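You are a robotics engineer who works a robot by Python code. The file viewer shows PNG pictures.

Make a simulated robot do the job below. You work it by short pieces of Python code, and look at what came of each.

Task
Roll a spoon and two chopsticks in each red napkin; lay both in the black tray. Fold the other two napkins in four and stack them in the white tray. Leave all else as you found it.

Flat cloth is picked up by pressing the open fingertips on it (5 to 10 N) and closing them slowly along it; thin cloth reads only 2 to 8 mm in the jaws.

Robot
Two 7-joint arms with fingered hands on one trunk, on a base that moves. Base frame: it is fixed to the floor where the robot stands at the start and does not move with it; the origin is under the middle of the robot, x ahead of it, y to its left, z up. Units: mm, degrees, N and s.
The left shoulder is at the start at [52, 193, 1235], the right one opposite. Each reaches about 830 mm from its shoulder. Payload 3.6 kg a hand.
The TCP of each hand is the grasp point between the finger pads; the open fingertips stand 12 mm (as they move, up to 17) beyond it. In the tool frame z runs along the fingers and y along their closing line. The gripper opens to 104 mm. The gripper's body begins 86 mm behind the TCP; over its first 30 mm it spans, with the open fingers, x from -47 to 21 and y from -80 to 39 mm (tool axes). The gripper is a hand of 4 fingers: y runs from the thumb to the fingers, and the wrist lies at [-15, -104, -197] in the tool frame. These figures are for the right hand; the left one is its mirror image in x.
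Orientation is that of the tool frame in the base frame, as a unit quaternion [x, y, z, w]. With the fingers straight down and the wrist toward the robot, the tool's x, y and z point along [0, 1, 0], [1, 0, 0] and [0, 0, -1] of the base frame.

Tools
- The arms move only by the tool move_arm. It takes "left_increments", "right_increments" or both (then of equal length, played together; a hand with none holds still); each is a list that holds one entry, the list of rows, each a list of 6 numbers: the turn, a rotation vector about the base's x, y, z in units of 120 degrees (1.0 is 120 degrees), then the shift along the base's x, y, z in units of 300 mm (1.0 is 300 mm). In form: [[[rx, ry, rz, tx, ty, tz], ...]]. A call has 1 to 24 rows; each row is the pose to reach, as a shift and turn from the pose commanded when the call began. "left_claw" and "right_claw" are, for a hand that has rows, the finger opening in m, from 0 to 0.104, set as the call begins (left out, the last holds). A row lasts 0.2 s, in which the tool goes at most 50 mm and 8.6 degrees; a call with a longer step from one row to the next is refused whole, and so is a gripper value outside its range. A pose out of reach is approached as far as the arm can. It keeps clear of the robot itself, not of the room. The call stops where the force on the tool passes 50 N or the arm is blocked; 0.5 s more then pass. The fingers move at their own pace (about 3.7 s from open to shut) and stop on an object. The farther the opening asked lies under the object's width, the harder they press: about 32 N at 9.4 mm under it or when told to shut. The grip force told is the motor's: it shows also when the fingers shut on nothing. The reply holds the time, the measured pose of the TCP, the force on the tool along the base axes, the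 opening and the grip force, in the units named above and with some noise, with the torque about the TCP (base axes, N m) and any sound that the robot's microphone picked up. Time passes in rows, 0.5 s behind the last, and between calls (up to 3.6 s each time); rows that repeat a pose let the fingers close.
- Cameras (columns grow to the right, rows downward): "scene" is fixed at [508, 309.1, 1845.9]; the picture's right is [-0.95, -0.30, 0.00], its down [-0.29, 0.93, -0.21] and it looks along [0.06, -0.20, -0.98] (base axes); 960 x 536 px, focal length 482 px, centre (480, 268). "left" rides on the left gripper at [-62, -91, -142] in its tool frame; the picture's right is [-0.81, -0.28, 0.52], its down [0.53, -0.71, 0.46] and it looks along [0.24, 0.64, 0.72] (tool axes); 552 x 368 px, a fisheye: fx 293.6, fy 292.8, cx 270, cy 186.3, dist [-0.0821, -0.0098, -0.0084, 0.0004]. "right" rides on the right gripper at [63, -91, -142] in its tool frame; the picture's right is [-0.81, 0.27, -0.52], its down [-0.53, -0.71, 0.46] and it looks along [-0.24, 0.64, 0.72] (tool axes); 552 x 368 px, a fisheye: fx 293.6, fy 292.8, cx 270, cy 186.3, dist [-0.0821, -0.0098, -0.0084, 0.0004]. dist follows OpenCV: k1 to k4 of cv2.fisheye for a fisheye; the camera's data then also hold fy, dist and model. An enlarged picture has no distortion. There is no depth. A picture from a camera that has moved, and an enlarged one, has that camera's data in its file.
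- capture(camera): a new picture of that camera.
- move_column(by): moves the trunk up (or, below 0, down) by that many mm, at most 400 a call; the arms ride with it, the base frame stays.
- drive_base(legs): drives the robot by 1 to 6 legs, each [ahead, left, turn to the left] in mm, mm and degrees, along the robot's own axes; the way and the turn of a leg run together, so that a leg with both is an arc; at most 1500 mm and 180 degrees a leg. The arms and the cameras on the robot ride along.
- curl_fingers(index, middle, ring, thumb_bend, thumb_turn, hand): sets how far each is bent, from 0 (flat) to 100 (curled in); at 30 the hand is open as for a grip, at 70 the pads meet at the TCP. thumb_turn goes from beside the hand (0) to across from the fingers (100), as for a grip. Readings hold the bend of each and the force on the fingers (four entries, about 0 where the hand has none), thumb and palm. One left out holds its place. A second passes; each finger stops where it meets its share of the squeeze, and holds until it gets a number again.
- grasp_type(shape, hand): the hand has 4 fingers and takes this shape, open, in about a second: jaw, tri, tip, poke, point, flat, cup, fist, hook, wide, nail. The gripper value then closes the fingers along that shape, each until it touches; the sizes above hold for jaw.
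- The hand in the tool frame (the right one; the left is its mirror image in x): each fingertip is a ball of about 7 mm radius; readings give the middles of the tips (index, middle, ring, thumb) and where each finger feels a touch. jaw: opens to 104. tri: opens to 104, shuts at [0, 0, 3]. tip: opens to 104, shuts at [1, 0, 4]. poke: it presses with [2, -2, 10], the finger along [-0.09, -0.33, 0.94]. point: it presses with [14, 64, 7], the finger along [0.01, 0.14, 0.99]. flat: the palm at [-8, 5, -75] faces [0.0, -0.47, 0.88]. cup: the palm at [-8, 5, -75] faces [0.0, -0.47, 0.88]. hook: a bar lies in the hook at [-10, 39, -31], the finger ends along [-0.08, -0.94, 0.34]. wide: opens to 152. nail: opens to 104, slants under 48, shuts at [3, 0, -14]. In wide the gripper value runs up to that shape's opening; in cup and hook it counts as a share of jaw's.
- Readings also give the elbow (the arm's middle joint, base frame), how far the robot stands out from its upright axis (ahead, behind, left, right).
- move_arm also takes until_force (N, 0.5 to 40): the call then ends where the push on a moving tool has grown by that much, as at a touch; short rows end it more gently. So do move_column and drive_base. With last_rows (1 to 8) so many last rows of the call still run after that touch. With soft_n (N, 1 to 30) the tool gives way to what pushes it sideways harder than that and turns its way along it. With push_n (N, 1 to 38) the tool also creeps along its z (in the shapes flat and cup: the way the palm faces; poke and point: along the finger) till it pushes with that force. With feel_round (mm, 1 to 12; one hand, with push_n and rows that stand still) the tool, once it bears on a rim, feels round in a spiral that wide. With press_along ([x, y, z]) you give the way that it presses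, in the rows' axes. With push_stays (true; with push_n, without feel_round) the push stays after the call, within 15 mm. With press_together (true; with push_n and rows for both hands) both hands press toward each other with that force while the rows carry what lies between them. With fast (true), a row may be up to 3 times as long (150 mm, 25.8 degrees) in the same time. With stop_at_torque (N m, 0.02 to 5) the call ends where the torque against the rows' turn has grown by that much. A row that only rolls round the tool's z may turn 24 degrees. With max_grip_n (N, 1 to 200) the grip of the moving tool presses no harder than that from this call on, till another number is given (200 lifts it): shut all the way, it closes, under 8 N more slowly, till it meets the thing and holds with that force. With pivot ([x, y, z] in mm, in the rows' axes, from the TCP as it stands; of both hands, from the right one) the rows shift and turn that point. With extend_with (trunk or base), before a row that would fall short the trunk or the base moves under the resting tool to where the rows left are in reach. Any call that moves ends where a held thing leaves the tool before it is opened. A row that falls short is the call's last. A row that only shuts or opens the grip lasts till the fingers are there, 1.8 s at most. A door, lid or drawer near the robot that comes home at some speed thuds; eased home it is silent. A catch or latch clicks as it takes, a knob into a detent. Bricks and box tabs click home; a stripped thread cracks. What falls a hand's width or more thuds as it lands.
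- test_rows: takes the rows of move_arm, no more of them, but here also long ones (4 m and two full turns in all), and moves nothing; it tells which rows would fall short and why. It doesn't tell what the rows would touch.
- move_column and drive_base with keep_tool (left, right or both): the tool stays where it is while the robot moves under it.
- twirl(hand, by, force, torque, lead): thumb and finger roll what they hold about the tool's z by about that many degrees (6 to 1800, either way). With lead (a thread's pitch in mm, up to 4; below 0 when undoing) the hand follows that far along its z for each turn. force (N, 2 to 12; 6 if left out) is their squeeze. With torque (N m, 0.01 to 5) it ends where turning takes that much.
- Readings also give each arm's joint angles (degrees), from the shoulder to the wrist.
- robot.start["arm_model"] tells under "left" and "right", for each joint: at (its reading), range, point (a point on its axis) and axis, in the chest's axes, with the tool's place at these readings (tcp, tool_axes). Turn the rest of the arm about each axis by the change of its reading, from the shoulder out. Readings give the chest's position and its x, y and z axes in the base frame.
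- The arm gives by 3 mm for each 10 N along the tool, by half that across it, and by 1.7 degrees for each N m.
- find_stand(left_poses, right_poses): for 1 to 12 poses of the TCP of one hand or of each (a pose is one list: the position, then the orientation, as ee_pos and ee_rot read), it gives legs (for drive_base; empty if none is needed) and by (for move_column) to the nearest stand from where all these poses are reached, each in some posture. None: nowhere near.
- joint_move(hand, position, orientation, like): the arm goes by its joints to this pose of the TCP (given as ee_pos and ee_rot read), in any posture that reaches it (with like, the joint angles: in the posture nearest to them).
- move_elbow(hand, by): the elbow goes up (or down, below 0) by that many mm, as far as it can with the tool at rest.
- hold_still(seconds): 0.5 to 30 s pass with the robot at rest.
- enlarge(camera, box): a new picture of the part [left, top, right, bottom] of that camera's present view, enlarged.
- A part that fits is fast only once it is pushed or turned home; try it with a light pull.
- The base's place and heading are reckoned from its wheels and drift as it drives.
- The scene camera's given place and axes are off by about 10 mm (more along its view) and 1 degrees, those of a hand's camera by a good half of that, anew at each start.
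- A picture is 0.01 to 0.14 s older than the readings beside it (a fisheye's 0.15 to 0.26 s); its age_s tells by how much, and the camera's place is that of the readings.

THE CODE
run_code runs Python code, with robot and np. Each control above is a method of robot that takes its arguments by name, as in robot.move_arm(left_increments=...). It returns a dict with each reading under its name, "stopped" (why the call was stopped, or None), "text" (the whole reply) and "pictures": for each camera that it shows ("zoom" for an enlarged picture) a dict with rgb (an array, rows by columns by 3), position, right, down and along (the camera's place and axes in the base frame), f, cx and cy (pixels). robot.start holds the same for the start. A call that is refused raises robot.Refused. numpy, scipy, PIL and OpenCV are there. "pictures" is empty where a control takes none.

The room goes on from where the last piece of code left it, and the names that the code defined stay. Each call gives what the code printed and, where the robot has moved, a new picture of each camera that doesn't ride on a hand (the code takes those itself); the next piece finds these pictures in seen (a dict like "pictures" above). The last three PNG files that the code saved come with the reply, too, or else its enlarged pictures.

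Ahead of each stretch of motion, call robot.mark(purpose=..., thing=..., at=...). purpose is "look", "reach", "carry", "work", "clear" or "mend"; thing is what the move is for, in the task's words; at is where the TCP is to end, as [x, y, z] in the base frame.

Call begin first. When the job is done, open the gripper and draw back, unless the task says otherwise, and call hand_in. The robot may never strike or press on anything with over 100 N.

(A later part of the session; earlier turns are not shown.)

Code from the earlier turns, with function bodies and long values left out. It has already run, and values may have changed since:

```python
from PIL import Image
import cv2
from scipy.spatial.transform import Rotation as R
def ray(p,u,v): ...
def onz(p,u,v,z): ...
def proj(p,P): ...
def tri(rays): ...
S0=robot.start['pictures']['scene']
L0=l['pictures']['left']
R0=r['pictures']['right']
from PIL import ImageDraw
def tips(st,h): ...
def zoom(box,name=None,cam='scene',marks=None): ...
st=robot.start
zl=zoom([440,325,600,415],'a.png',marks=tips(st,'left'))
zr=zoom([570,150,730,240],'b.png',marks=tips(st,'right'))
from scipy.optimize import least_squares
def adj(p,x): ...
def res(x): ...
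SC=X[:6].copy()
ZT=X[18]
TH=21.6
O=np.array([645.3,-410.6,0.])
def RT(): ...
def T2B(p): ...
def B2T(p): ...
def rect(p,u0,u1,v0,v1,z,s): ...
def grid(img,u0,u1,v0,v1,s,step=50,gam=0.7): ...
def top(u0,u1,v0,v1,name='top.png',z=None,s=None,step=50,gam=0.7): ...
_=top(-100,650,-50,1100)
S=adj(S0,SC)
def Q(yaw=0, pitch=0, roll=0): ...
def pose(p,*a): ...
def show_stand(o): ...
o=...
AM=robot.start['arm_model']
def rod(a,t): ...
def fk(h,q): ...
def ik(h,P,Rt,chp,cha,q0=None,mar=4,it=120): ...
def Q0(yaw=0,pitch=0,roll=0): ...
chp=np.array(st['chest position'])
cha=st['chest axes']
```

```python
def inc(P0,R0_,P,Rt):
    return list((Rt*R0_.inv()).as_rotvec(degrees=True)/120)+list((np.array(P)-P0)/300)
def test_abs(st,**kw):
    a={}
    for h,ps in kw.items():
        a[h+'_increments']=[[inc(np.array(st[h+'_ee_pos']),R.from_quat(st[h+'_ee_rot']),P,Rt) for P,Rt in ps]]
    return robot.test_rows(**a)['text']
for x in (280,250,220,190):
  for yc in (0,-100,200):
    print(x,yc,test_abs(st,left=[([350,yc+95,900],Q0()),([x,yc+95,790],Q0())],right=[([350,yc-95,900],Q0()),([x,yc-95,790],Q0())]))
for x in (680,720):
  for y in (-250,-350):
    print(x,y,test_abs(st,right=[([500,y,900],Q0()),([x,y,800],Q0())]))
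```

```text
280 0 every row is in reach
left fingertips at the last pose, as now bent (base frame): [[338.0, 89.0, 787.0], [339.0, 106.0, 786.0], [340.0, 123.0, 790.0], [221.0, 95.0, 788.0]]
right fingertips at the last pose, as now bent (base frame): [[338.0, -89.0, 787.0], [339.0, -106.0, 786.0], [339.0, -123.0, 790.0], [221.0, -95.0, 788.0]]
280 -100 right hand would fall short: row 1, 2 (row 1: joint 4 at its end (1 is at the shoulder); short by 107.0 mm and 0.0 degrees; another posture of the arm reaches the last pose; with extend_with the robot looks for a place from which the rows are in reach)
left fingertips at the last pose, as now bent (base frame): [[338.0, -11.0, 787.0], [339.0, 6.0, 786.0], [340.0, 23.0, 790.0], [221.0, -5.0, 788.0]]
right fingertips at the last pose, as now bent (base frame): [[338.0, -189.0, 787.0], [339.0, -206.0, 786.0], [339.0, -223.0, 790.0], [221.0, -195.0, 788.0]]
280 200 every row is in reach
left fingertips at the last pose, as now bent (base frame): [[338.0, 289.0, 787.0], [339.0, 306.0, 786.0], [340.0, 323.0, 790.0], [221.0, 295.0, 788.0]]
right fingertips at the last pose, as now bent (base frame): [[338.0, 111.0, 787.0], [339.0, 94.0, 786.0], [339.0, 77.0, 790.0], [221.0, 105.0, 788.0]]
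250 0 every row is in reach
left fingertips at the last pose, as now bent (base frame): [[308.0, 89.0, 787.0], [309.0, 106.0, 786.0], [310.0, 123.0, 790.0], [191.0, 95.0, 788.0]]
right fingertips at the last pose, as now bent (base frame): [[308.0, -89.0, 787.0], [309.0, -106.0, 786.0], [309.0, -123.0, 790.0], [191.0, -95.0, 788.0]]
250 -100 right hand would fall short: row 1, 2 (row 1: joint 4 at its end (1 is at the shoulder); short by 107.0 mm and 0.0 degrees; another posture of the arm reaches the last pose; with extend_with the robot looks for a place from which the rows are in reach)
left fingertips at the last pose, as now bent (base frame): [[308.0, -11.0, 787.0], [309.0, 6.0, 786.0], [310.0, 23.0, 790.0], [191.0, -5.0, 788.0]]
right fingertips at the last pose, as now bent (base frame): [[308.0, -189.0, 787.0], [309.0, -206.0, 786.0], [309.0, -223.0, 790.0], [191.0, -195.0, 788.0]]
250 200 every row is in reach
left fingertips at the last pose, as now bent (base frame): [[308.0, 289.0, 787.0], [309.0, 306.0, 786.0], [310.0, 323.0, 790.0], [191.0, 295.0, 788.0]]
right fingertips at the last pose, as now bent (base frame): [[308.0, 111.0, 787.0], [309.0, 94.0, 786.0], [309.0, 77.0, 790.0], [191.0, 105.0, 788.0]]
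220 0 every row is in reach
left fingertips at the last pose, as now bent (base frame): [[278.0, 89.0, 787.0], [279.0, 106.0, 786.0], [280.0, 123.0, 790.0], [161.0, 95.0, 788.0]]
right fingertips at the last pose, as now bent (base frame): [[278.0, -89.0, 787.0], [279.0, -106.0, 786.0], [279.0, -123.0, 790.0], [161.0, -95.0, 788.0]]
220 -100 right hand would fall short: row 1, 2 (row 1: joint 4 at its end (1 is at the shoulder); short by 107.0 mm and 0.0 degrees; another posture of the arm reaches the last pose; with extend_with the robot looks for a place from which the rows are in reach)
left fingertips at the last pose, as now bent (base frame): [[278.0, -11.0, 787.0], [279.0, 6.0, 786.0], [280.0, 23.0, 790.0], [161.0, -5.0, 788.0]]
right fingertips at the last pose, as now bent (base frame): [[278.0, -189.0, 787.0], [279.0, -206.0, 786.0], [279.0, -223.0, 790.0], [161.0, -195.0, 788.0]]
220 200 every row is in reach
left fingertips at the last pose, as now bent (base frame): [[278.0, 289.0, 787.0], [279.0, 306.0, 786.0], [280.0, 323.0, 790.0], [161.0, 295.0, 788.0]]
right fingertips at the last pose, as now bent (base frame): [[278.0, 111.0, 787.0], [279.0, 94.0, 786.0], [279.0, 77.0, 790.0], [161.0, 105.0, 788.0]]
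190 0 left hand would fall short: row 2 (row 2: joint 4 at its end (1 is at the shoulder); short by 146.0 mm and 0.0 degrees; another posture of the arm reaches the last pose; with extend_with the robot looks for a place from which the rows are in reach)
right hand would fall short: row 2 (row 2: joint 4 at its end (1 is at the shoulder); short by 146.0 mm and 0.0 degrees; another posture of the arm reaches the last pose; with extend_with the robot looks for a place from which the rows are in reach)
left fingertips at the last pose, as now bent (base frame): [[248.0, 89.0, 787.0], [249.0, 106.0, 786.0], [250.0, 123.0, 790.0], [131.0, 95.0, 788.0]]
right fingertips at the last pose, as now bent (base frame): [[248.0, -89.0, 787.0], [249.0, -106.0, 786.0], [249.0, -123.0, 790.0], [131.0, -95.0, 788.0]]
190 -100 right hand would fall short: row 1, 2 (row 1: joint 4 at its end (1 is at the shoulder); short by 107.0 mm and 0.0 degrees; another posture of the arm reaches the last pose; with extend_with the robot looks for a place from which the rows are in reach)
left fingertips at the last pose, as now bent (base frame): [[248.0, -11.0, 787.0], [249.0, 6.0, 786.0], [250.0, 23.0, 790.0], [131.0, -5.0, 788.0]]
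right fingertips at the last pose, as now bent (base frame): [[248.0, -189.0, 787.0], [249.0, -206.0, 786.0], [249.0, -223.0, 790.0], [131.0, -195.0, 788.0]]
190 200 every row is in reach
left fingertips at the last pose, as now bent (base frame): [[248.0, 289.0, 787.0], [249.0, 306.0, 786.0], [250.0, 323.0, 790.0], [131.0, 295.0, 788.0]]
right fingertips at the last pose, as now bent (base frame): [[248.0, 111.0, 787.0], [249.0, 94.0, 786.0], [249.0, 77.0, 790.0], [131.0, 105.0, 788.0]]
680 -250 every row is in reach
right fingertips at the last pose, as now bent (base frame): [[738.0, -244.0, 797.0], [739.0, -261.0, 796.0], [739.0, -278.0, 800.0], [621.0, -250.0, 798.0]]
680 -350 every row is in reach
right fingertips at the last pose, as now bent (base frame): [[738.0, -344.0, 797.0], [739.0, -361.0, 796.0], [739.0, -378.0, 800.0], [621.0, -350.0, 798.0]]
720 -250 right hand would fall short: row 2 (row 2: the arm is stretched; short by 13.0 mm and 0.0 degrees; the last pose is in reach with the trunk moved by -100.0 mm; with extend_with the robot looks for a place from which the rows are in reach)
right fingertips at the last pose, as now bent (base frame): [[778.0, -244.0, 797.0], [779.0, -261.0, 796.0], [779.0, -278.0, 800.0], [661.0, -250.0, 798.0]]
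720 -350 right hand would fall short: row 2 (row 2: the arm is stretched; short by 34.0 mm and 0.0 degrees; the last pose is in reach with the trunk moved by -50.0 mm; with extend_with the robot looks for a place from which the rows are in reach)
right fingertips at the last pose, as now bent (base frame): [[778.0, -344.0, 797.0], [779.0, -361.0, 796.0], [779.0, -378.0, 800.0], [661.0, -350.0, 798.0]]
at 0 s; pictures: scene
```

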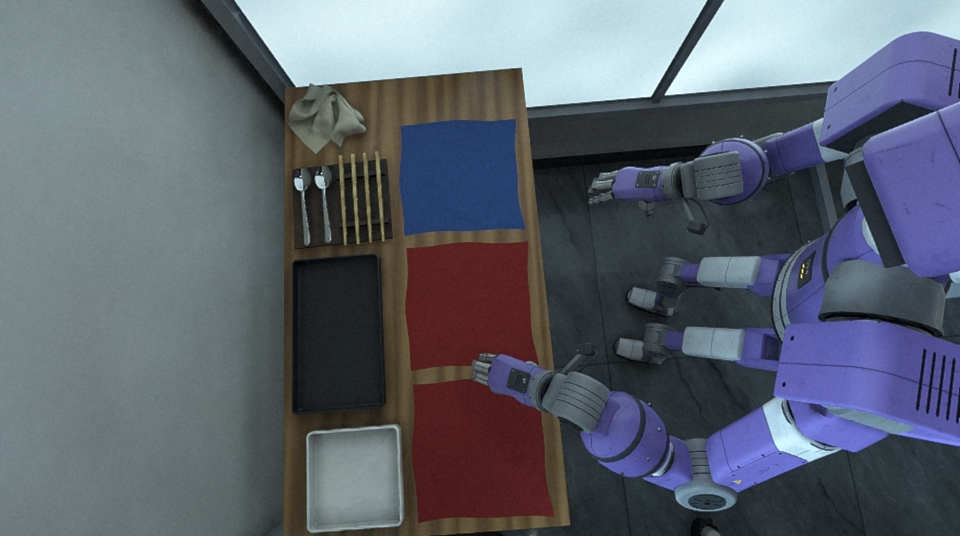

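```python
def short(t): return ' | '.join(x for x in t.split('\n') if 'fingertips' not in x)[:260]
for x in (700,730,750,770,790,820):
    print(x,short(test_abs(st,right=[([500,-300,900],Q0()),([x,-300,795],Q0())])))
for x,pt in ((240,0),(240,-15),(240,-25),(260,-20),(280,-25)):
  for yc in (0,-150):
    print(x,pt,yc,short(test_abs(st,left=[([400,yc+95,850],Q0()),([x,yc+95,790],Q0(0,pt))],right=[([400,yc-95,850],Q0()),([x,yc-95,790],Q0(0,pt))])))
S=adj(S0,SC)
# wall foot, seen left of the table in the picture
z=zoom([160,380,400,536],'a.png')
```

```text
700 right hand would fall short: row 2 (row 2: the arm is stretched; short by 5.0 mm and 0.0 degrees; the last pose is in reach with the trunk moved by -100.0 mm; with extend_with the robot looks for a place from which the rows are in reach)
730 right hand would fall short: row 2 (row 2: the arm is stretched; short by 32.0 mm and 0.0 degrees; the last pose is in reach with the trunk moved by -50.0 mm; with extend_with the robot looks for a place from which the rows are in reach)
750 right hand would fall short: row 2 (row 2: the arm is stretched; short by 51.0 mm and 0.0 degrees; the last pose is in reach with the trunk moved by -100.0 mm; with extend_with the robot looks for a place from which the rows are in reach)
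770 right hand would fall short: row 2 (row 2: the arm is stretched; short by 70.0 mm and 0.0 degrees; the last pose is in reach with the trunk moved by -150.0 mm; with extend_with the robot looks for a place from which the rows are in reach)
790 right hand would fall short: row 2 (row 2: the arm is stretched; short by 88.0 mm and 0.0 degrees; the last pose is in reach with the trunk moved by -250.0 mm; with extend_with the robot looks for a place from which the rows are in reach)
820 right hand would fall short: row 2 (row 2: the arm is stretched; short by 116.0 mm and 0.0 degrees; the last pose is in reach with the trunk moved by -350.0 mm; with extend_with the robot looks for a place from which the rows are in reach)
240 0 0 every row is in reach
240 0 -150 every row is in reach
240 -15 0 every row is in reach
240 -15 -150 every row is in reach
240 -25 0 every row is in reach
240 -25 -150 every row is in reach
260 -20 0 every row is in reach
260 -20 -150 every row is in reach
280 -25 0 every row is in reach
280 -25 -150 every row is in reach
at 0 s; pictures: scene, a.png
```

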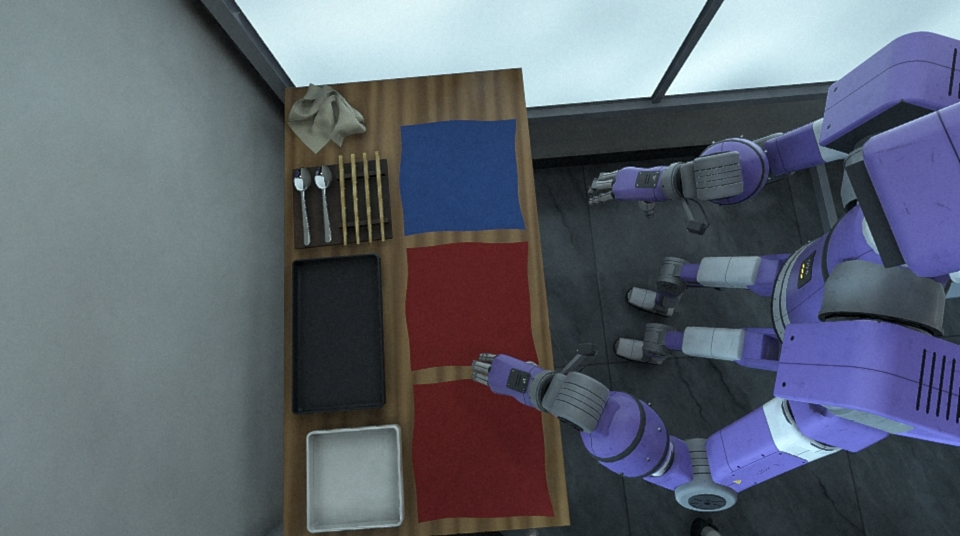

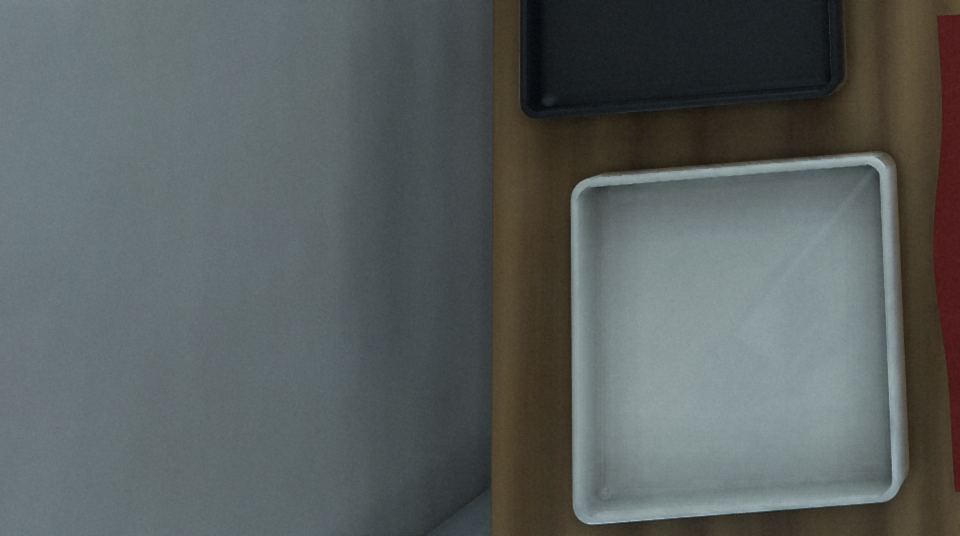

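```python
z=zoom([470,400,760,536]);Image.fromarray((255*(z['rgb']/255.)**.6).astype(np.uint8)).save('a.png')
print(B2T(onz(S,705,525,30)),B2T(onz(S,520,533,30)),B2T(onz(S,520,533,700)))
z=zoom([0,200,300,368],cam='left');Image.fromarray((255*(z['rgb']/255.)**.7).astype(np.uint8)).save('b.png')
z=zoom([200,0,440,110],cam='right');Image.fromarray((255*(z['rgb']/255.)**.7).astype(np.uint8)).save('c.png')
```

```text
[-564.6 1317.4   30. ] [  78.3 1296.7   30. ] [ 100.9 1085.7  700. ]
at 0 s; pictures: a.png, b.png, c.png
```

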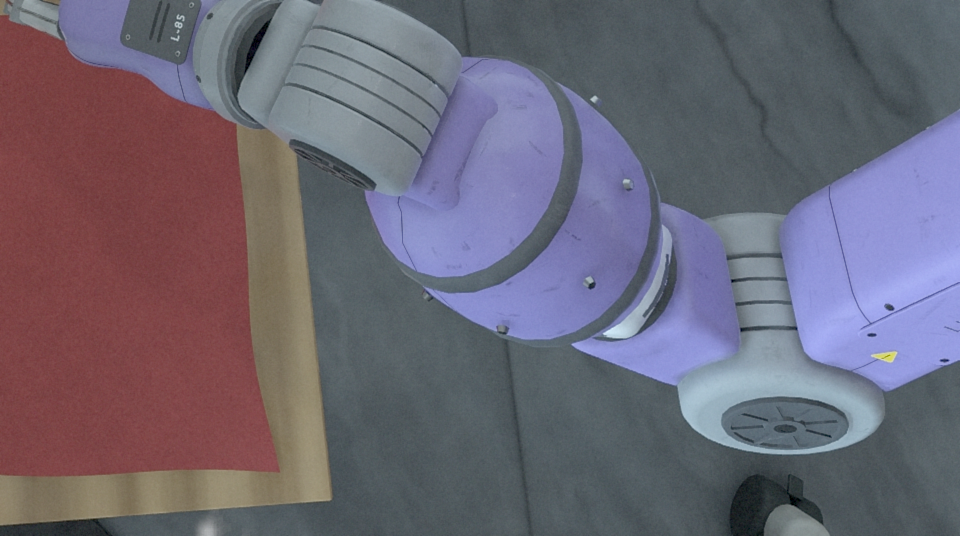

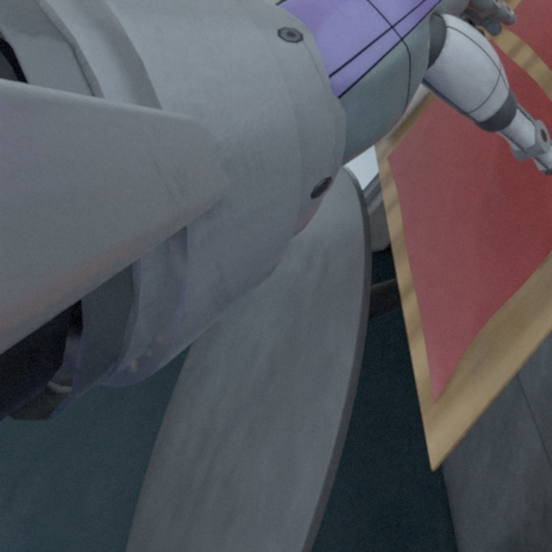

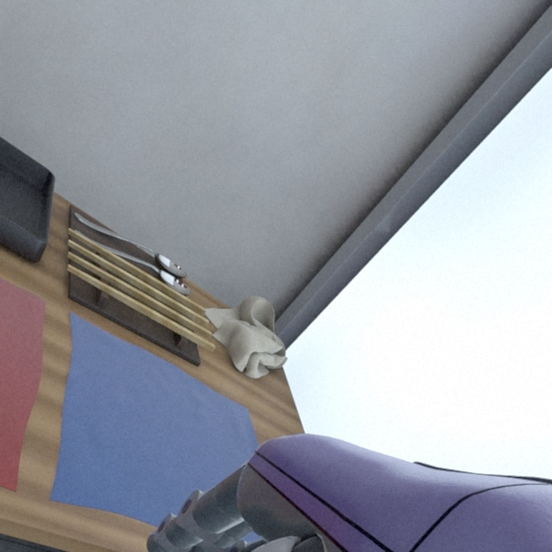

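```python
def line(a,b,n): return [(np.array(a)+(np.array(b)-a)*(i+1)/n,Q0()) for i in range(n)]
for v0,u0 in ((660,-140),(680,-140),(680,-130)):
    f=lambda u,v,z:np.array([u-u0,v-v0,z],float)
    for nm,tv in (('r1',578),('r2',885)):
        ps=[(f(400,400,900),Q0()),(f(547,325,840),Q0()),(f(547,325,790),Q0()),(f(540,325,850),Q0())]+line(f(540,325,850),f(190,tv,840),5)+[(f(190,tv,790),Q0())]
        print(v0,u0,nm,short(test_abs(st,right=ps)))
print(B2T(onz(L0,136,340,740)))
```

```text
660 -140 r1 right hand would fall short: row 3 (row 3: the arm is stretched; short by 7.0 mm and 0.0 degrees; another posture of the arm reaches the last pose; with extend_with the robot looks for a place from which the rows are in reach)
660 -140 r2 right hand would fall short: row 3 (row 3: the arm is stretched; short by 7.0 mm and 0.0 degrees; another posture of the arm reaches the last pose; with extend_with the robot looks for a place from which the rows are in reach)
680 -140 r1 right hand would fall short: row 3 (row 3: the arm is stretched; short by 20.0 mm and 0.0 degrees; another posture of the arm reaches the last pose; with extend_with the robot looks for a place from which the rows are in reach)
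680 -140 r2 right hand would fall short: row 3 (row 3: the arm is stretched; short by 20.0 mm and 0.0 degrees; another posture of the arm reaches the last pose; with extend_with the robot looks for a place from which the rows are in reach)
680 -130 r1 every row is in reach
680 -130 r2 every row is in reach
[ 312.2 1104.5  740. ]
at 0 s; pictures: scene
```

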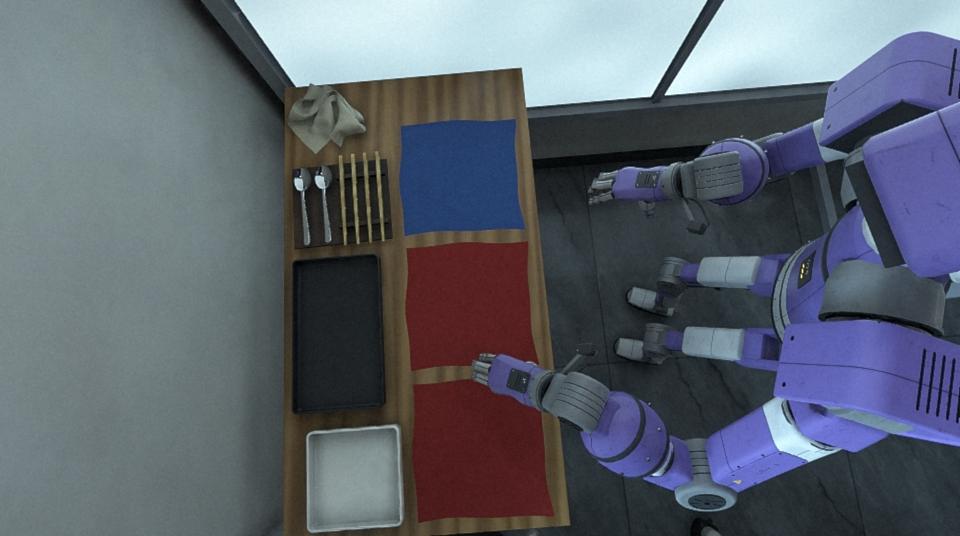

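```python
v0,u0=650,-135
f=lambda u,v,z:np.array([u-u0,v-v0,z],float)
for nm,tv in (('r1',578),('r2',900)):
    ps=[(f(400,400,900),Q0()),(f(547,325,840),Q0()),(f(547,320,785),Q0()),(f(540,325,850),Q0())]+line(f(540,325,850),f(190,tv,840),5)+[(f(190,tv,790),Q0())]
    print(v0,u0,nm,short(test_abs(st,right=ps)))
def leg_to(st,u,v,dth=0):
    x,y,h=st['robot x, y, heading'];g=T2B([u,v,0])
    d=R.from_euler('z',-h,degrees=True).apply([g[0]-x,g[1]-y,0])[:2];th=np.radians(TH+dth-h)
    V=np.eye(2) if abs(th)<1e-4 else np.array([[np.sin(th),-(1-np.cos(th))],[1-np.cos(th),np.sin(th)]])/th
    a=np.linalg.solve(V,d);return [float(a[0]),float(a[1]),float(np.degrees(th))]
def ang(st,h):
    M=RT().inv()*R.from_quat(st[h+'_ee_rot'])*R.from_quat([.70711,.70711,0,0]).inv()
    return M.as_euler('ZYX',degrees=True)
def rep(o,hands=('left','right')):
    global st
    st=o
    print('t',o['t'],'stopped:',o['stopped'],'base',B2T([*o['robot x, y, heading'][:2],0])[:2],round(o['robot x, y, heading'][2]-TH,1))
    for h in hands:
        print(' ',h,B2T(o[h+'_ee_pos']),ang(o,h),'F',RT().inv().apply(o[h+'_force']),'open',o[h+'_opening'],'grip',o[h+'_grip_force'],'ff',o[h+'_finger forces'],'q',np.array(o[h+'_joint angles']).round(0))
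    for ln in o['text'].split('\n'):
        if not ln.startswith(('t:','left_','right_','trunk','robot x','stands','chest')): print('  >',ln)
leg=leg_to(st,u0,v0);print(leg)
robot.mark(purpose='reach',thing='chopsticks',at=T2B([210,575,924]).tolist())
o=robot.drive_base(legs=[leg]);rep(o);print(o['text'])
```

```text
650 -135 r1 every row is in reach
650 -135 r2 every row is in reach
[303.4465114014901, 87.9995251858374, 21.400000000000002]
t 2.5 stopped: None base [-143.7  648.4] -0.4
  left [330.5 949.  927.8] [-0.3  0.   0. ] F [ 0.3 -0.1 -0.1] open 103.7 grip 0.0 ff [0.1, 0.0, 0.0, 0.1, 0.1, 0.0] q [ 30.  36.   2. 119.  32. -87.  15.]
  right [205.3 572.5 923.8] [-0.5  0.1  0.1] F [-0.4 -0.4 -0.1] open 103.7 grip 0.1 ff [0.0, 0.0, 0.0, 0.0, 0.1, 0.0] q [  25.   13.  -35.  143.  -10. -108.   33.]
t: 2.5
left_ee_pos: [603.2, 593.4, 927.8]
left_ee_rot: [0.564, 0.826, 0.0, 0.0]
left_force: [0.3, 0.0, -0.1]
left_moment: [0.01, 0.03, 0.0]
left_opening: 103.7
left_grip_force: 0.0
left_shape: jaw
left_bend: [30.0, 30.0, 30.0, 30.0, 97.0]
left_finger forces: [0.1, 0.0, 0.0, 0.1, 0.1, 0.0]
left_fingertips: [[-6.1, 57.9, 2.4], [10.7, 59.0, 3.9], [28.1, 59.9, 0.5], [0.4, -59.5, 2.5]]
left_joint angles: [29.7, 35.8, 2.4, 118.8, 32.2, -86.6, 14.6]
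left_elbow: [247.0, 532.0, 990.0]
right_ee_pos: [625.4, 197.3, 923.8]
right_ee_rot: [0.566, 0.825, 0.0, -0.001]
right_force: [-0.2, -0.5, -0.1]
right_moment: [0.05, -0.04, 0.03]
right_opening: 103.7
right_grip_force: 0.1
right_shape: jaw
right_bend: [30.0, 30.0, 30.0, 30.0, 97.0]
right_finger forces: [0.0, 0.0, 0.0, 0.0, 0.1, 0.0]
right_fingertips: [[6.2, 58.0, 3.1], [-11.4, 58.8, 4.0], [-28.1, 59.0, 0.0], [0.3, -59.0, 1.7]]
right_joint angles: [25.0, 13.1, -35.2, 143.2, -9.9, -108.4, 33.3]
right_elbow: [451.9, -56.0, 930.0]
trunk travel left (down, up): [-463.0, 73.0]
robot x, y, heading: [273.0, 139.4, 21.2]
stands out: [550.0, 260.0, 450.0, 320.0]
chest position: [306.1, 151.8, 1242.8]
chest axes: [[0.867, 0.3376, -0.3666], [-0.3629, 0.9318, -0.0001], [0.3416, 0.1331, 0.9304]]
at 2 s; pictures: scene
```

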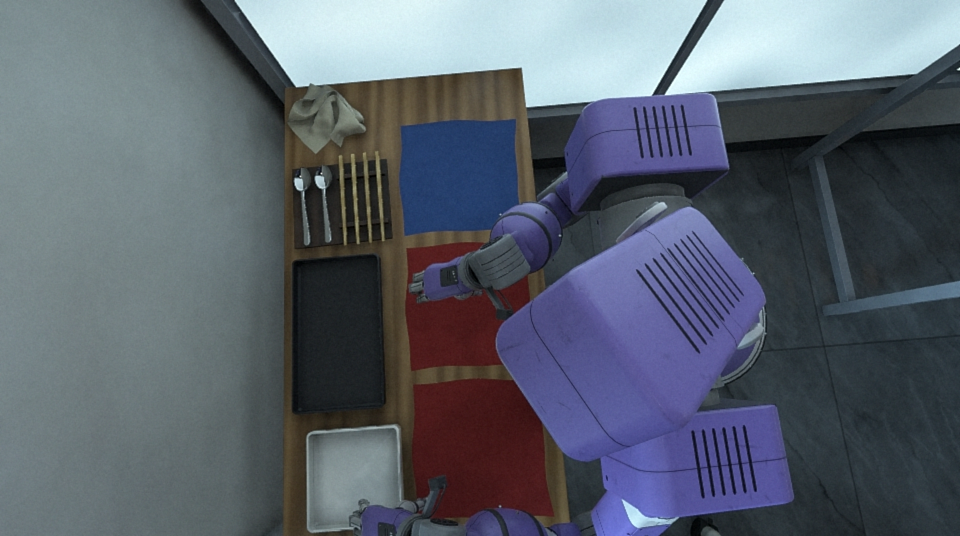

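```python
TOP0,s0=_   # first top view, u 650..-100, v 1100..-50
O0,TH0=O.copy(),TH
l=robot.capture(camera='left'); r=robot.capture(camera='right')
L1=l['pictures']['left'];R1=r['pictures']['right']
def gam(a,g=.7): return (255*(a/255.)**g).astype(np.uint8)
Image.fromarray(gam(L1['rgb'])).resize((1104,736),Image.LANCZOS).save('a.png')
Image.fromarray(gam(R1['rgb'])).resize((1104,736),Image.LANCZOS).save('b.png')
zr1=zoom([380,240,540,330],'c.png',marks=None)
print(proj(adj(zr1,SC),tips(st,'right')))
```

```text
[[247.  346.3]
 [242.7 294.6]
 [238.2 243.3]
 [597.7 303.1]]
at 2 s; pictures: a.png, b.png, c.png
```

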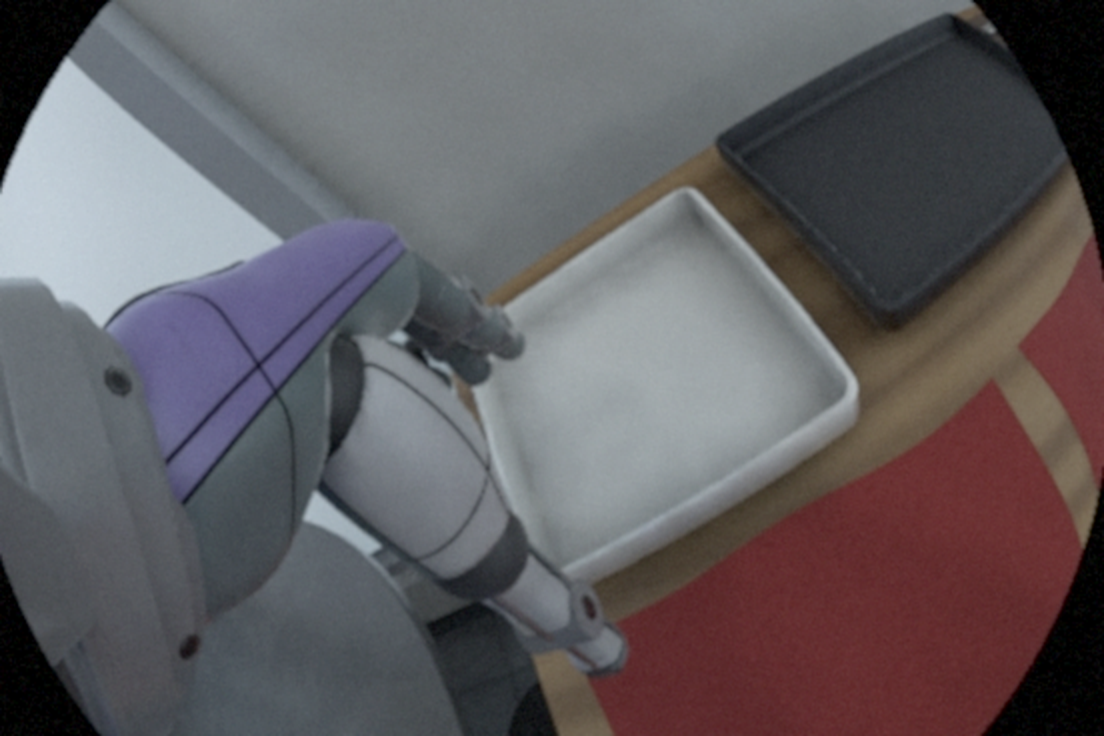

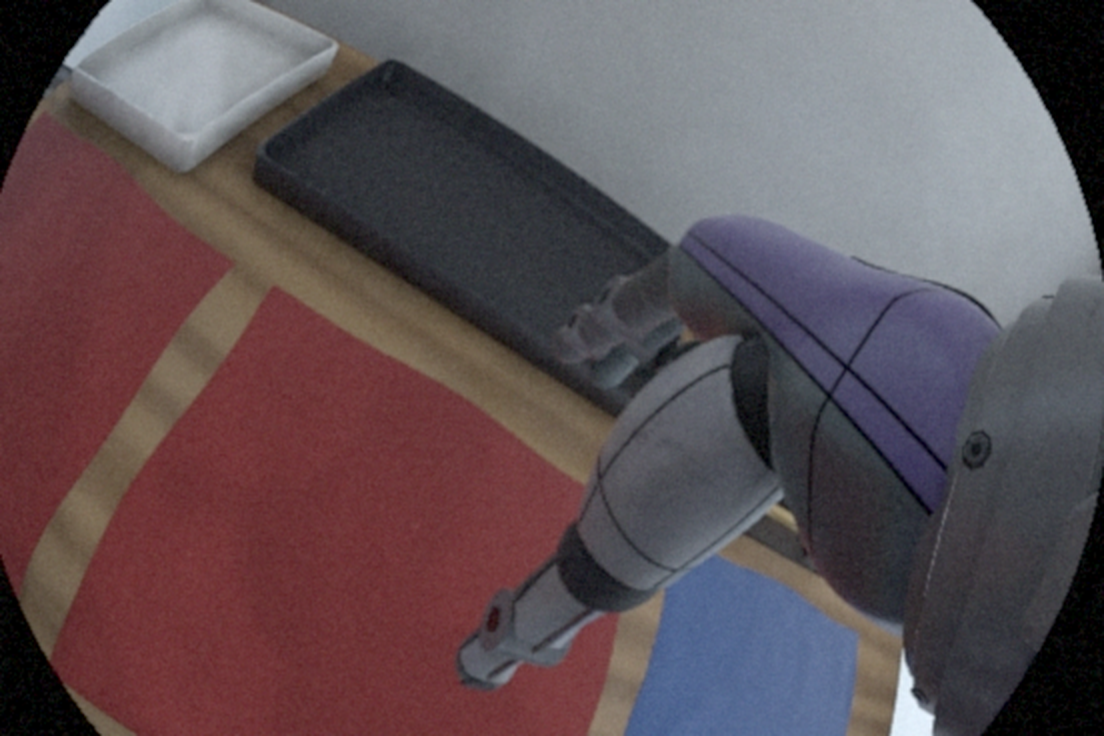

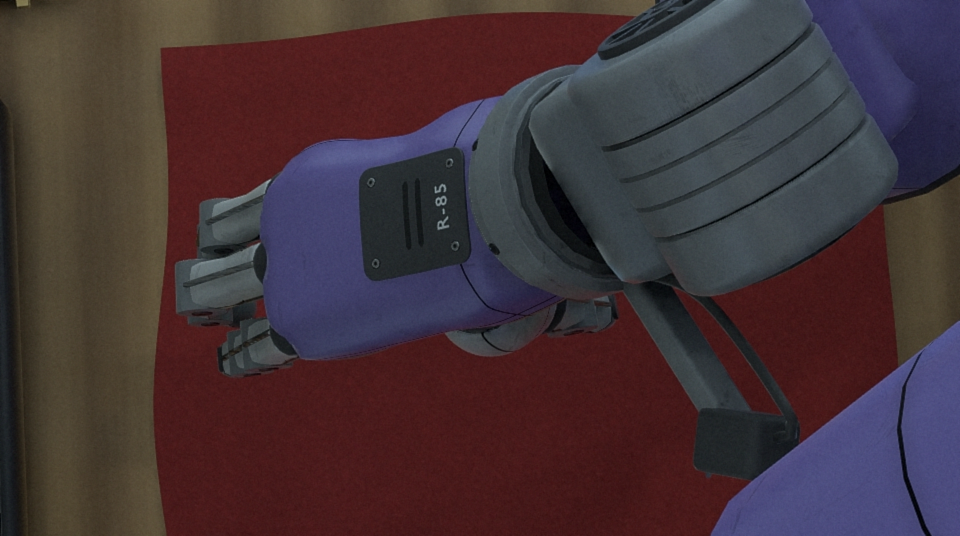

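```python
from scipy.spatial import cKDTree
from scipy import ndimage as ndi
def rays(p,uv):
    uv=np.array(uv,float).reshape(-1,2)
    if p.get('model')=='fisheye':
        K=np.array([[p['f'],0,p['cx']],[0,p['fy'],p['cy']],[0,0,1.]])
        q=cv2.fisheye.undistortPoints(uv[None],K,np.array(p['dist'],float))[0]
    else: q=(uv-[p['cx'],p['cy']])/p['f']
    return np.c_[q,np.ones(len(q))]
def plane(p,q,z):
    d=q@np.array([p['right'],p['down'],p['along']]);o=np.array(p['position'])
    return o+d*((z-o[2])/d[:,2])[:,None]
def outline(rgb,up=3,blur=1.0):
    a=cv2.resize(cv2.GaussianBlur(rgb.astype(np.float32),(0,0),blur),None,fx=up,fy=up,interpolation=cv2.INTER_CUBIC)+1
    r_,g_,b_=a[...,0],a[...,1],a[...,2]
    wood=(r_>g_*1.05)&(g_>b_*1.18)&(r_<g_*1.5)
    out=[]
    for f,m in (((r_-g_)/(r_+g_),(r_>1.6*g_)&(b_>.8*g_)&(b_<r_*.7)),((b_-r_)/(b_+r_),(b_>1.5*r_)&(g_>1.15*r_)&(b_>1.3*g_))):
        k=np.ones((5*up,5*up),np.uint8)
        mi=cv2.erode(m.astype(np.uint8),np.ones((up*2+1,)*2));wi=cv2.erode(wood.astype(np.uint8),np.ones((up*2+1,)*2))
        B=lambda x:cv2.blur(x.astype(np.float32),(12*up+1,)*2)
        nm,nw=B(mi),B(wi);ok=(nm>.15)&(nw>.08)
        ch=(r_-g_) if out==[] else (b_-r_)
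        thr=(B(ch*mi)/(nm+1e-6)+B(ch*wi)/(nw+1e-6))/2
        s=ch>thr
        e=((s!=np.roll(s,-1,1))|(s!=np.roll(s,-1,0)))&ok&(cv2.dilate(mi,k,iterations=2)>0)&(cv2.dilate(wi,k,iterations=2)>0)
        y,x=np.nonzero(e);out.append(np.c_[(x+.75)/up-.5,(y+.75)/up-.5])
    return np.vstack(out)
c=outline(TOP0,up=2)
REF=np.c_[650-c[:,1]/s0,1100-c[:,0]/s0,np.full(len(c),ZT)]
REF=REF[(REF[:,0]>15)&(REF[:,0]<330)&(REF[:,1]>110)&(REF[:,1]<1045)&~((REF[:,0]<190)&(REF[:,1]>660)&(REF[:,1]<860))]
REFq=rays(S0,proj(adj(S0,SC),T2B(REF)))
im=TOP0.copy()
for u,v,_z in REF: im[int((650-u)*s0),int((1100-v)*s0)]=(0,255,0)
Image.fromarray(im).save('a.png')
def madj(p,x):
    C=np.array([p['right'],p['down'],p['along']]).T
    return adj(p,np.r_[C@x[:3],C@x[3:6]])
def drift(p,d,c):  # turn by d[2] about c, shift by d[:2]
    q=adj(p,np.r_[0,0,0,0,0,d[2]]);q['position']=R.from_euler('z',d[2],degrees=True).apply(np.array(p['position'])-c)+c+[d[0],d[1],0];return q
views=[('left',L0,0),('right',R0,0),('left',L1,1),('right',R1,1)]
VQ=[]
ims=[]
for h,p,k in views:
    c=outline(p['rgb']);c=c[np.hypot(c[:,0]-270,c[:,1]-186)<265]
    q=rays(p,c);P=plane(p,q,ZT);dd,_i=cKDTree(T2B(REF)[:,:2]).query(P[:,:2]);keep=dd<12
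    c=c[keep][::12];VQ.append(rays(p,c));im=p['rgb'].copy()
    for u,v in c: im[int(round(v)),int(round(u))]=(0,255,0)
    ims.append(im);print(len(c))
Image.fromarray(np.vstack([np.hstack(ims[:2]),np.hstack(ims[2:])])).save('b.png')
```

```text
250
164
104
214
at 2 s; pictures: a.png, b.png
```

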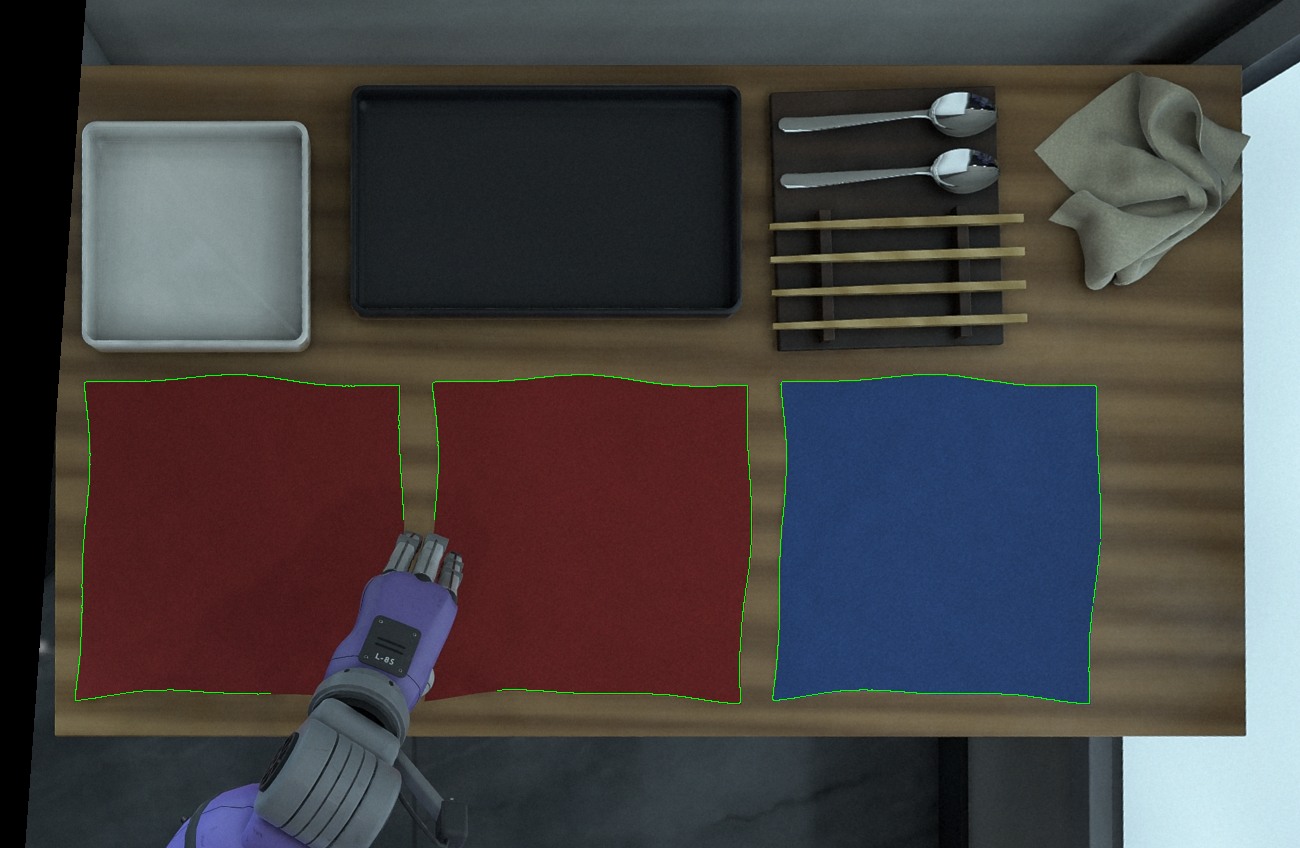

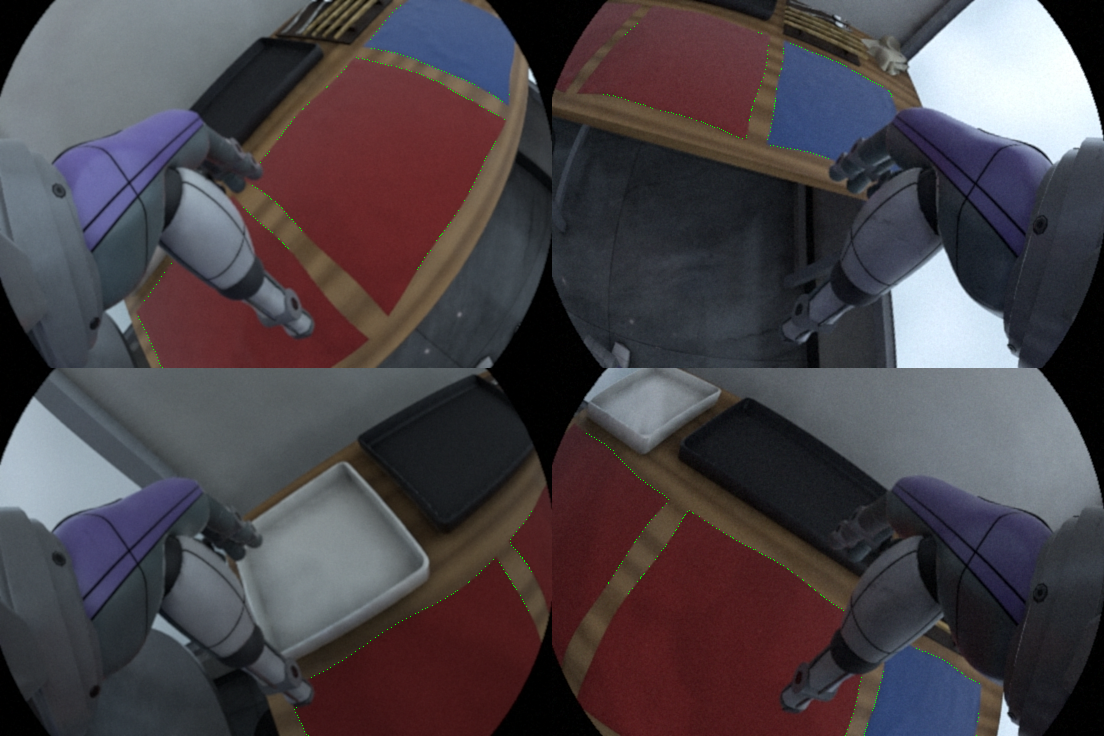

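```python
st0=robot.start;st1=st
# screws: order (finger side outer, finger side inner, wrist side outer, wrist side inner)
SCR=[('left',zl,st0,0,[(412.5,359),(437,273.5),(501.5,389),(527,301)]),
     ('right',zr,st0,0,[(424,136.5),(405,209.5),(524.5,134),(506,209)]),
     ('right',zr1,st1,1,[(371.5,182),(376,263),(450,162.5),(455.5,245.5)])]
CEN={0:np.zeros(3),1:np.array([273.,139.,0])}
def toolpts(st,h,P):
    P=np.array(P,float).reshape(-1,3).copy()
    if h=='left':P[:,0]*=-1
    return R.from_quat(st[h+'_ee_rot']).apply(P)+st[h+'_ee_pos']
def dpts(P,d,c): return R.from_euler('z',d[2],degrees=True).apply(P-c)+c+[d[0],d[1],0]
zobs=[]
def unpack(x): return x[:6],{'left':x[6:12],'right':x[12:18]},x[18],x[19:31].reshape(4,3),{0:np.zeros(3),**{k+1:x[31+3*k:34+3*k] for k in range(len(CEN)-1)}}
def res2(x,NN=None,ret=False):
    sc,M,z,scr,D=unpack(x)
    out=list(sc/[10,10,15,1,1,1])+list(M['left']/[5,5,5,.6,.6,.6])+list(M['right']/[5,5,5,.6,.6,.6])
    for k in D:
        if k: out+=list(D[k]/[8,8,1])
    for zz in zobs: out.append((z-zz)/.3)
    ref=plane(adj(S0,sc),REFq,z);nn=[];tree=cKDTree(ref[:,:2]) if NN is None else None
    for i,(h,p,k) in enumerate(views):
        c=drift(madj(p,M[h]),D[k],CEN[k]);P=plane(c,VQ[i],z)
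        if NN is None:
            dd,j=tree.query(P[:,:2],k=14);pp=ref[j][:,:,:2];m=pp.mean(1,keepdims=True)
            n=np.linalg.svd(pp-m)[2][:,1];nn.append((j,n))
        else: j,n=NN[i]
        e=((P[:,:2]-ref[j][:,:,:2].mean(1))*n).sum(1)
        dist=np.linalg.norm(P-c['position'],axis=1);sg=dist/293*dist/(c['position'][2]-z)
        out+=list(e/sg/1.5)
    for h,Z,s_,k,px in SCR:
        out+=list(((proj(adj(Z,sc),dpts(toolpts(s_,h,scr),D[k],CEN[k]))-px)/3).ravel())
    out+=list((proj(adj(zr,sc),tips(st0,'right')[[3,0]])-[[478,388],[130,307]]).ravel()/8)
    t=tips(st0,'left'); out+=list((proj(madj(L0,M['left']),t[[0,3]])-np.array([[508,342],[598,648]])/2).ravel()/1.5)
    t=tips(st0,'right'); out+=list((proj(madj(R0,M['right']),t[[0,3]])-np.array([[572,345],[486,660]])/2).ravel()/1.5)
    return nn if ret else np.array(out)
x=np.r_[SC,np.zeros(12),ZT,[-25,5,-110,0,5,-110,-25,-20,-135,0,-20,-135],0,0,0]
def solve(x):
    for it in range(5):
        NN=res2(x,ret=True);sol=least_squares(res2,x,args=(NN,),loss='soft_l1');x=sol.x
    sd=np.sqrt(np.diag(np.linalg.inv(sol.jac.T@sol.jac)))
    for a,b in zip(unpack(x),unpack(sd)): print(a,'+-',b)
    print('rms',np.sqrt(np.mean(sol.fun**2)),sol.fun[-12-8*len(SCR):])
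    return x
XX=solve(x)
```

```text
[ 1.  -5.2 18.3  1.  -1.1 -0.4] +- [7.7 2.3 3.6 0.1 0.4 0.1]
{'left': array([-0.7,  2.1, -4.3, -0.1,  0.5,  0.4]), 'right': array([-0.2,  2. , -0.3,  0.1, -0.1,  0.2])} +- {'left': array([0.8, 0.8, 1.6, 0.1, 0.1, 0.1]), 'right': array([0.8, 0.9, 1.5, 0.1, 0.2, 0.1])}
779.8300808618776 +- 2.543428125238344
[[ -25.     1.5 -114.4]
 [  -0.7    1.5 -114.4]
 [ -25.   -23.  -133.1]
 [  -0.6  -23.2 -133.1]] +- [[1.4 1.9 3.5]
 [1.2 1.9 3.4]
 [1.4 2.  3.4]
 [1.2 2.  3.4]]
{0: array([0., 0., 0.]), 1: array([2.5, 0.1, 0.2])} +- {0: array([0., 0., 0.]), 1: array([1. , 1.6, 0.1])}
rms 0.20089785359244594 [-0.1 -0.2 -0.2 -0.1 -0.  -0.1 -0.2 -0.1 -0.1 -0.2 -0.1 -0.3 -0.2 -0.3 -0.1 -0.3  0.4 -0.   0.5  0.1  0.3  0.1  0.4  0.2  0.  -0.5  0.9  0.1 -0.5  0.2  0.
  0.6  0.1  0.  -0.2 -0.8]
at 2 s; pictures: none, as the robot has not moved
```

```python
def setframe(x,k):
    global SC,O,TH,ZT,MM,SCREW
    sc,MM,ZT,SCREW,D=unpack(x);d=D[k];c=CEN[k];Ri=R.from_euler('z',-d[2],degrees=True)
    pos=Ri.apply(S0['position']+sc[:3]-c-[d[0],d[1],0])+c
    SC=np.r_[pos-S0['position'],(Ri*R.from_rotvec(sc[3:],degrees=True)).as_rotvec(degrees=True)]
    S=adj(S0,SC);a,b=onz(S,521.5,68,ZT),onz(S,570,525.5,ZT)
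    O=np.r_[a[:2],0];e=b-a;TH=float(np.degrees(np.arctan2(-e[0],e[1])))
    print(O,TH,np.linalg.norm(e),B2T(onz(S,285.5,87.5,ZT)),B2T(onz(S,284,500,ZT)))
setframe(XX,1)
ZC=zoom([280,140,440,255])
def CAM(p,h=None): return adj(p,SC) if h is None else madj(p,MM[h])
im,s=top(320,600,160,440,'a.png',z=ZT+15,s=3,step=20)
rep(st)
Image.fromarray(gam(ZC['rgb'])).save('b.png')
```

```text
[ 642.  -413.4    0. ] 21.266867865585866 1055.3926592801215 [593.2  -1.4 779.8] [595.  963.3 779.8]
t 2.5 stopped: None base [-143.3  649. ] -0.1
  left [329.  952.3 927.8] [0.1 0.  0. ] F [ 0.3 -0.1 -0.1] open 103.7 grip 0.0 ff [0.1, 0.0, 0.0, 0.1, 0.1, 0.0] q [ 30.  36.   2. 119.  32. -87.  15.]
  right [206.1 575.1 923.8] [-0.2  0.1  0.1] F [-0.4 -0.4 -0.1] open 103.7 grip 0.1 ff [0.0, 0.0, 0.0, 0.0, 0.1, 0.0] q [  25.   13.  -35.  143.  -10. -108.   33.]
at 2 s; pictures: a.png, b.png
```

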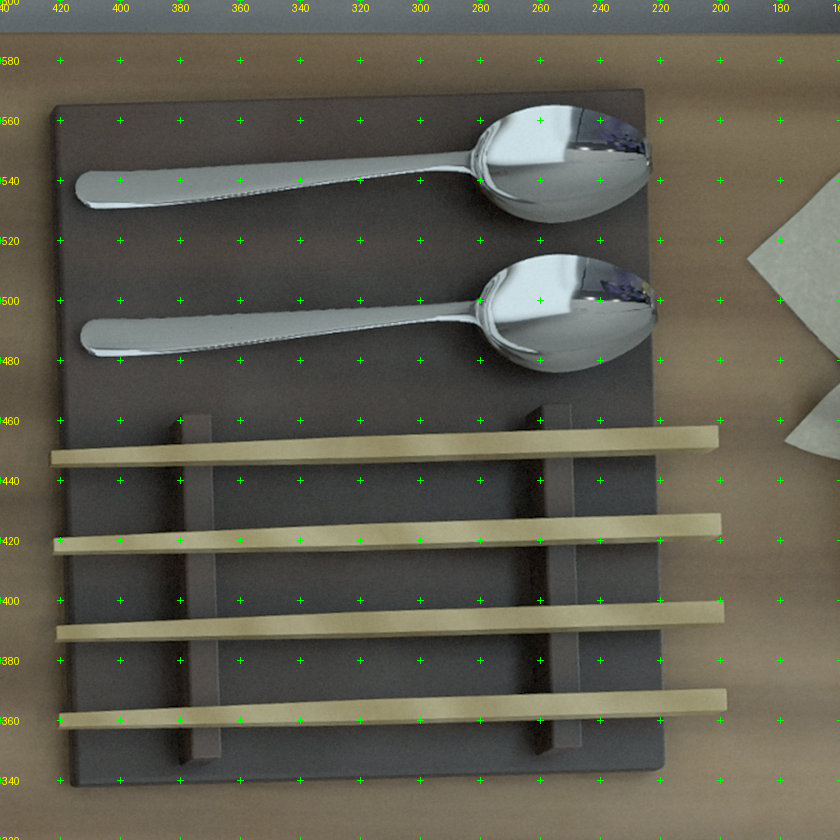

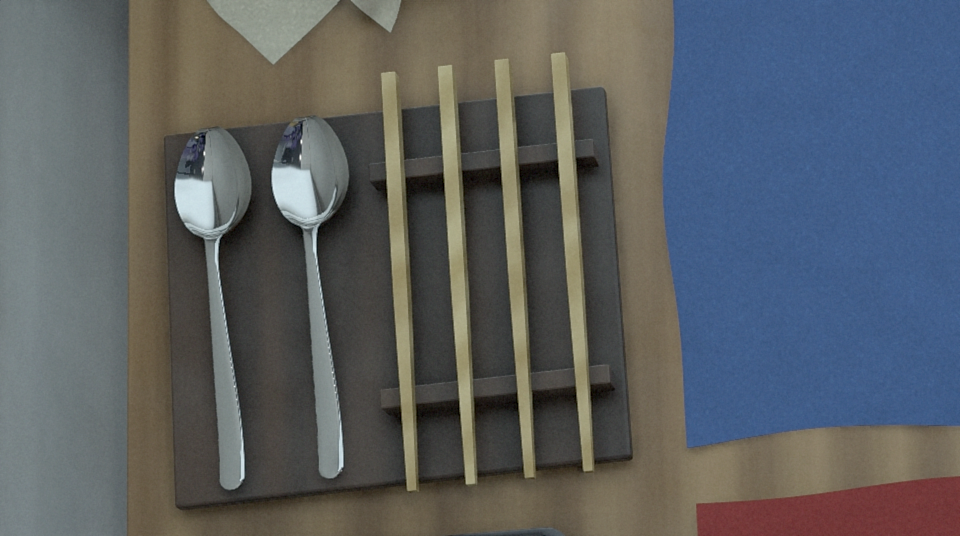

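```python
from scipy.interpolate import PchipInterpolator
LOG=[]
def cur(h): return np.r_[B2T(st[h+'_ee_pos']),ang(st,h)]
CMD={}
def start_of(h):
    c=cur(h)
    if h in CMD and np.abs(CMD[h][:3]-c[:3]).max()<2.5 and np.abs(CMD[h][3:]-c[3:]).max()<1.5: return CMD[h].copy()
    return c
def curve(a,wps):
    W=[a]
    for w in wps:
        w=np.array(w,float);W.append(np.r_[w,W[-1][len(w):]])
    return np.array(W)
def plan(paths,step=40,dstep=7.5,ease=True,hold=0,pre=0):
    Ws={h:curve(start_of(h),w) for h,w in paths.items()}
    seg=np.max([np.maximum(np.linalg.norm(np.diff(W[:,:3],axis=0),axis=1)/step,np.linalg.norm(np.diff(W[:,3:],axis=0),axis=1)/dstep) for W in Ws.values()],0)+1e-3
    s=np.r_[0,np.cumsum(seg)];F={h:PchipInterpolator(s,W,axis=0) for h,W in Ws.items()}
    ss=np.linspace(0,s[-1],400)
    d=np.max([np.maximum(np.linalg.norm(np.diff(f(ss)[:,:3],axis=0),axis=1)/step,np.linalg.norm(np.diff(f(ss)[:,3:],axis=0),axis=1)/dstep) for f in F.values()],0)+1e-9
    A=np.r_[0,np.cumsum(d)];L=A[-1]
    n=max(1,int(np.ceil(L+(1 if ease and L>1.5 else 0)-1e-3)))
    w=np.ones(n)
    if ease and n>2: w[0]=w[-1]=.5
    t=np.interp(np.cumsum(w)/w.sum()*L,A,ss)
    return {h:np.vstack([Ws[h][:1]]*pre+[F[h](t)]+[Ws[h][-1:]]*hold) for h in Ws},{h:Ws[h][0] for h in Ws}
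def rows_of(P,a): return [[inc(T2B(a[:3]),Q(*a[3:]),T2B(p[:3]),Q(*p[3:])) for p in P]]
def go(left=None,right=None,lc=None,rc=None,step=40,dstep=7.5,ease=True,hold=0,pre=0,test=False,check=True,quiet=False,**kw):
    paths={h:w for h,w in (('left',left),('right',right)) if w is not None}
    P,A=plan(paths,step,dstep,ease,hold,pre);n=len(next(iter(P.values())))
    a={h+'_increments':rows_of(P[h],A[h]) for h in P}
    assert n<=24,n
    if test or check:
        t=robot.test_rows(**a)['text']
        if test: print(n,'rows:',short(t)); return
        if 'every row is in reach' not in t: print('NOT MOVED',t); raise RuntimeError('reach')
    if lc is not None:a['left_claw']=lc/1000
    if rc is not None:a['right_claw']=rc/1000
    o=robot.move_arm(**a,**kw);LOG.append(o)
    for h in P:
        if o['stopped'] is None and 'push_n' not in kw: CMD[h]=P[h][-1].copy()
        else: CMD.pop(h,None)
    if quiet: globals()['st']=o
    else: rep(o,list(P))
    return o
def mark(p,t,at): robot.mark(purpose=p,thing=t,at=[float(a) for a in T2B(at[:3])])
def hcam(h,name=None,g=.75):
    p=robot.capture(camera=h)['pictures'][h]
    if name: Image.fromarray(gam(p['rgb'],g)).resize((1104,736),Image.LANCZOS).save(name)
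    return p
mark('reach','chopsticks',[378,305,805])
go(right=[[330,370,880,1.8,0,0],[378,305,845,1.8,0,0]],rc=45,hold=2)
print(st['right_fingertips'])
R2=hcam('right','a.png')
ZR2=zoom([130,100,400,368],cam='right');Image.fromarray(gam(ZR2['rgb'])).resize((1104,1104),Image.LANCZOS).save('b.png')
zr2=zoom([280,140,440,255]);Image.fromarray(gam(zr2['rgb'])).save('c.png')
```

```text
t 4.9 stopped: None base [-143.   649.1] -0.1
  right [378.2 304.4 844.8] [ 2.   0.1 -0.2] F [-0.6  0.3  0.2] open 45.4 grip 0.1 ff [0.0, 0.0, 0.0, 0.2, 0.0, 0.0] q [ 33.  34.  -1.  96.  33. -69.   2.]
  > right joints allow a turn about the tool's z of: [160.0, -100.0]
[[6.5, 30.0, 3.8], [-11.7, 29.4, 4.1], [-26.6, 29.3, 0.2], [-0.1, -30.2, 2.7]]
at 5 s; pictures: scene, a.png, b.png, c.png
```

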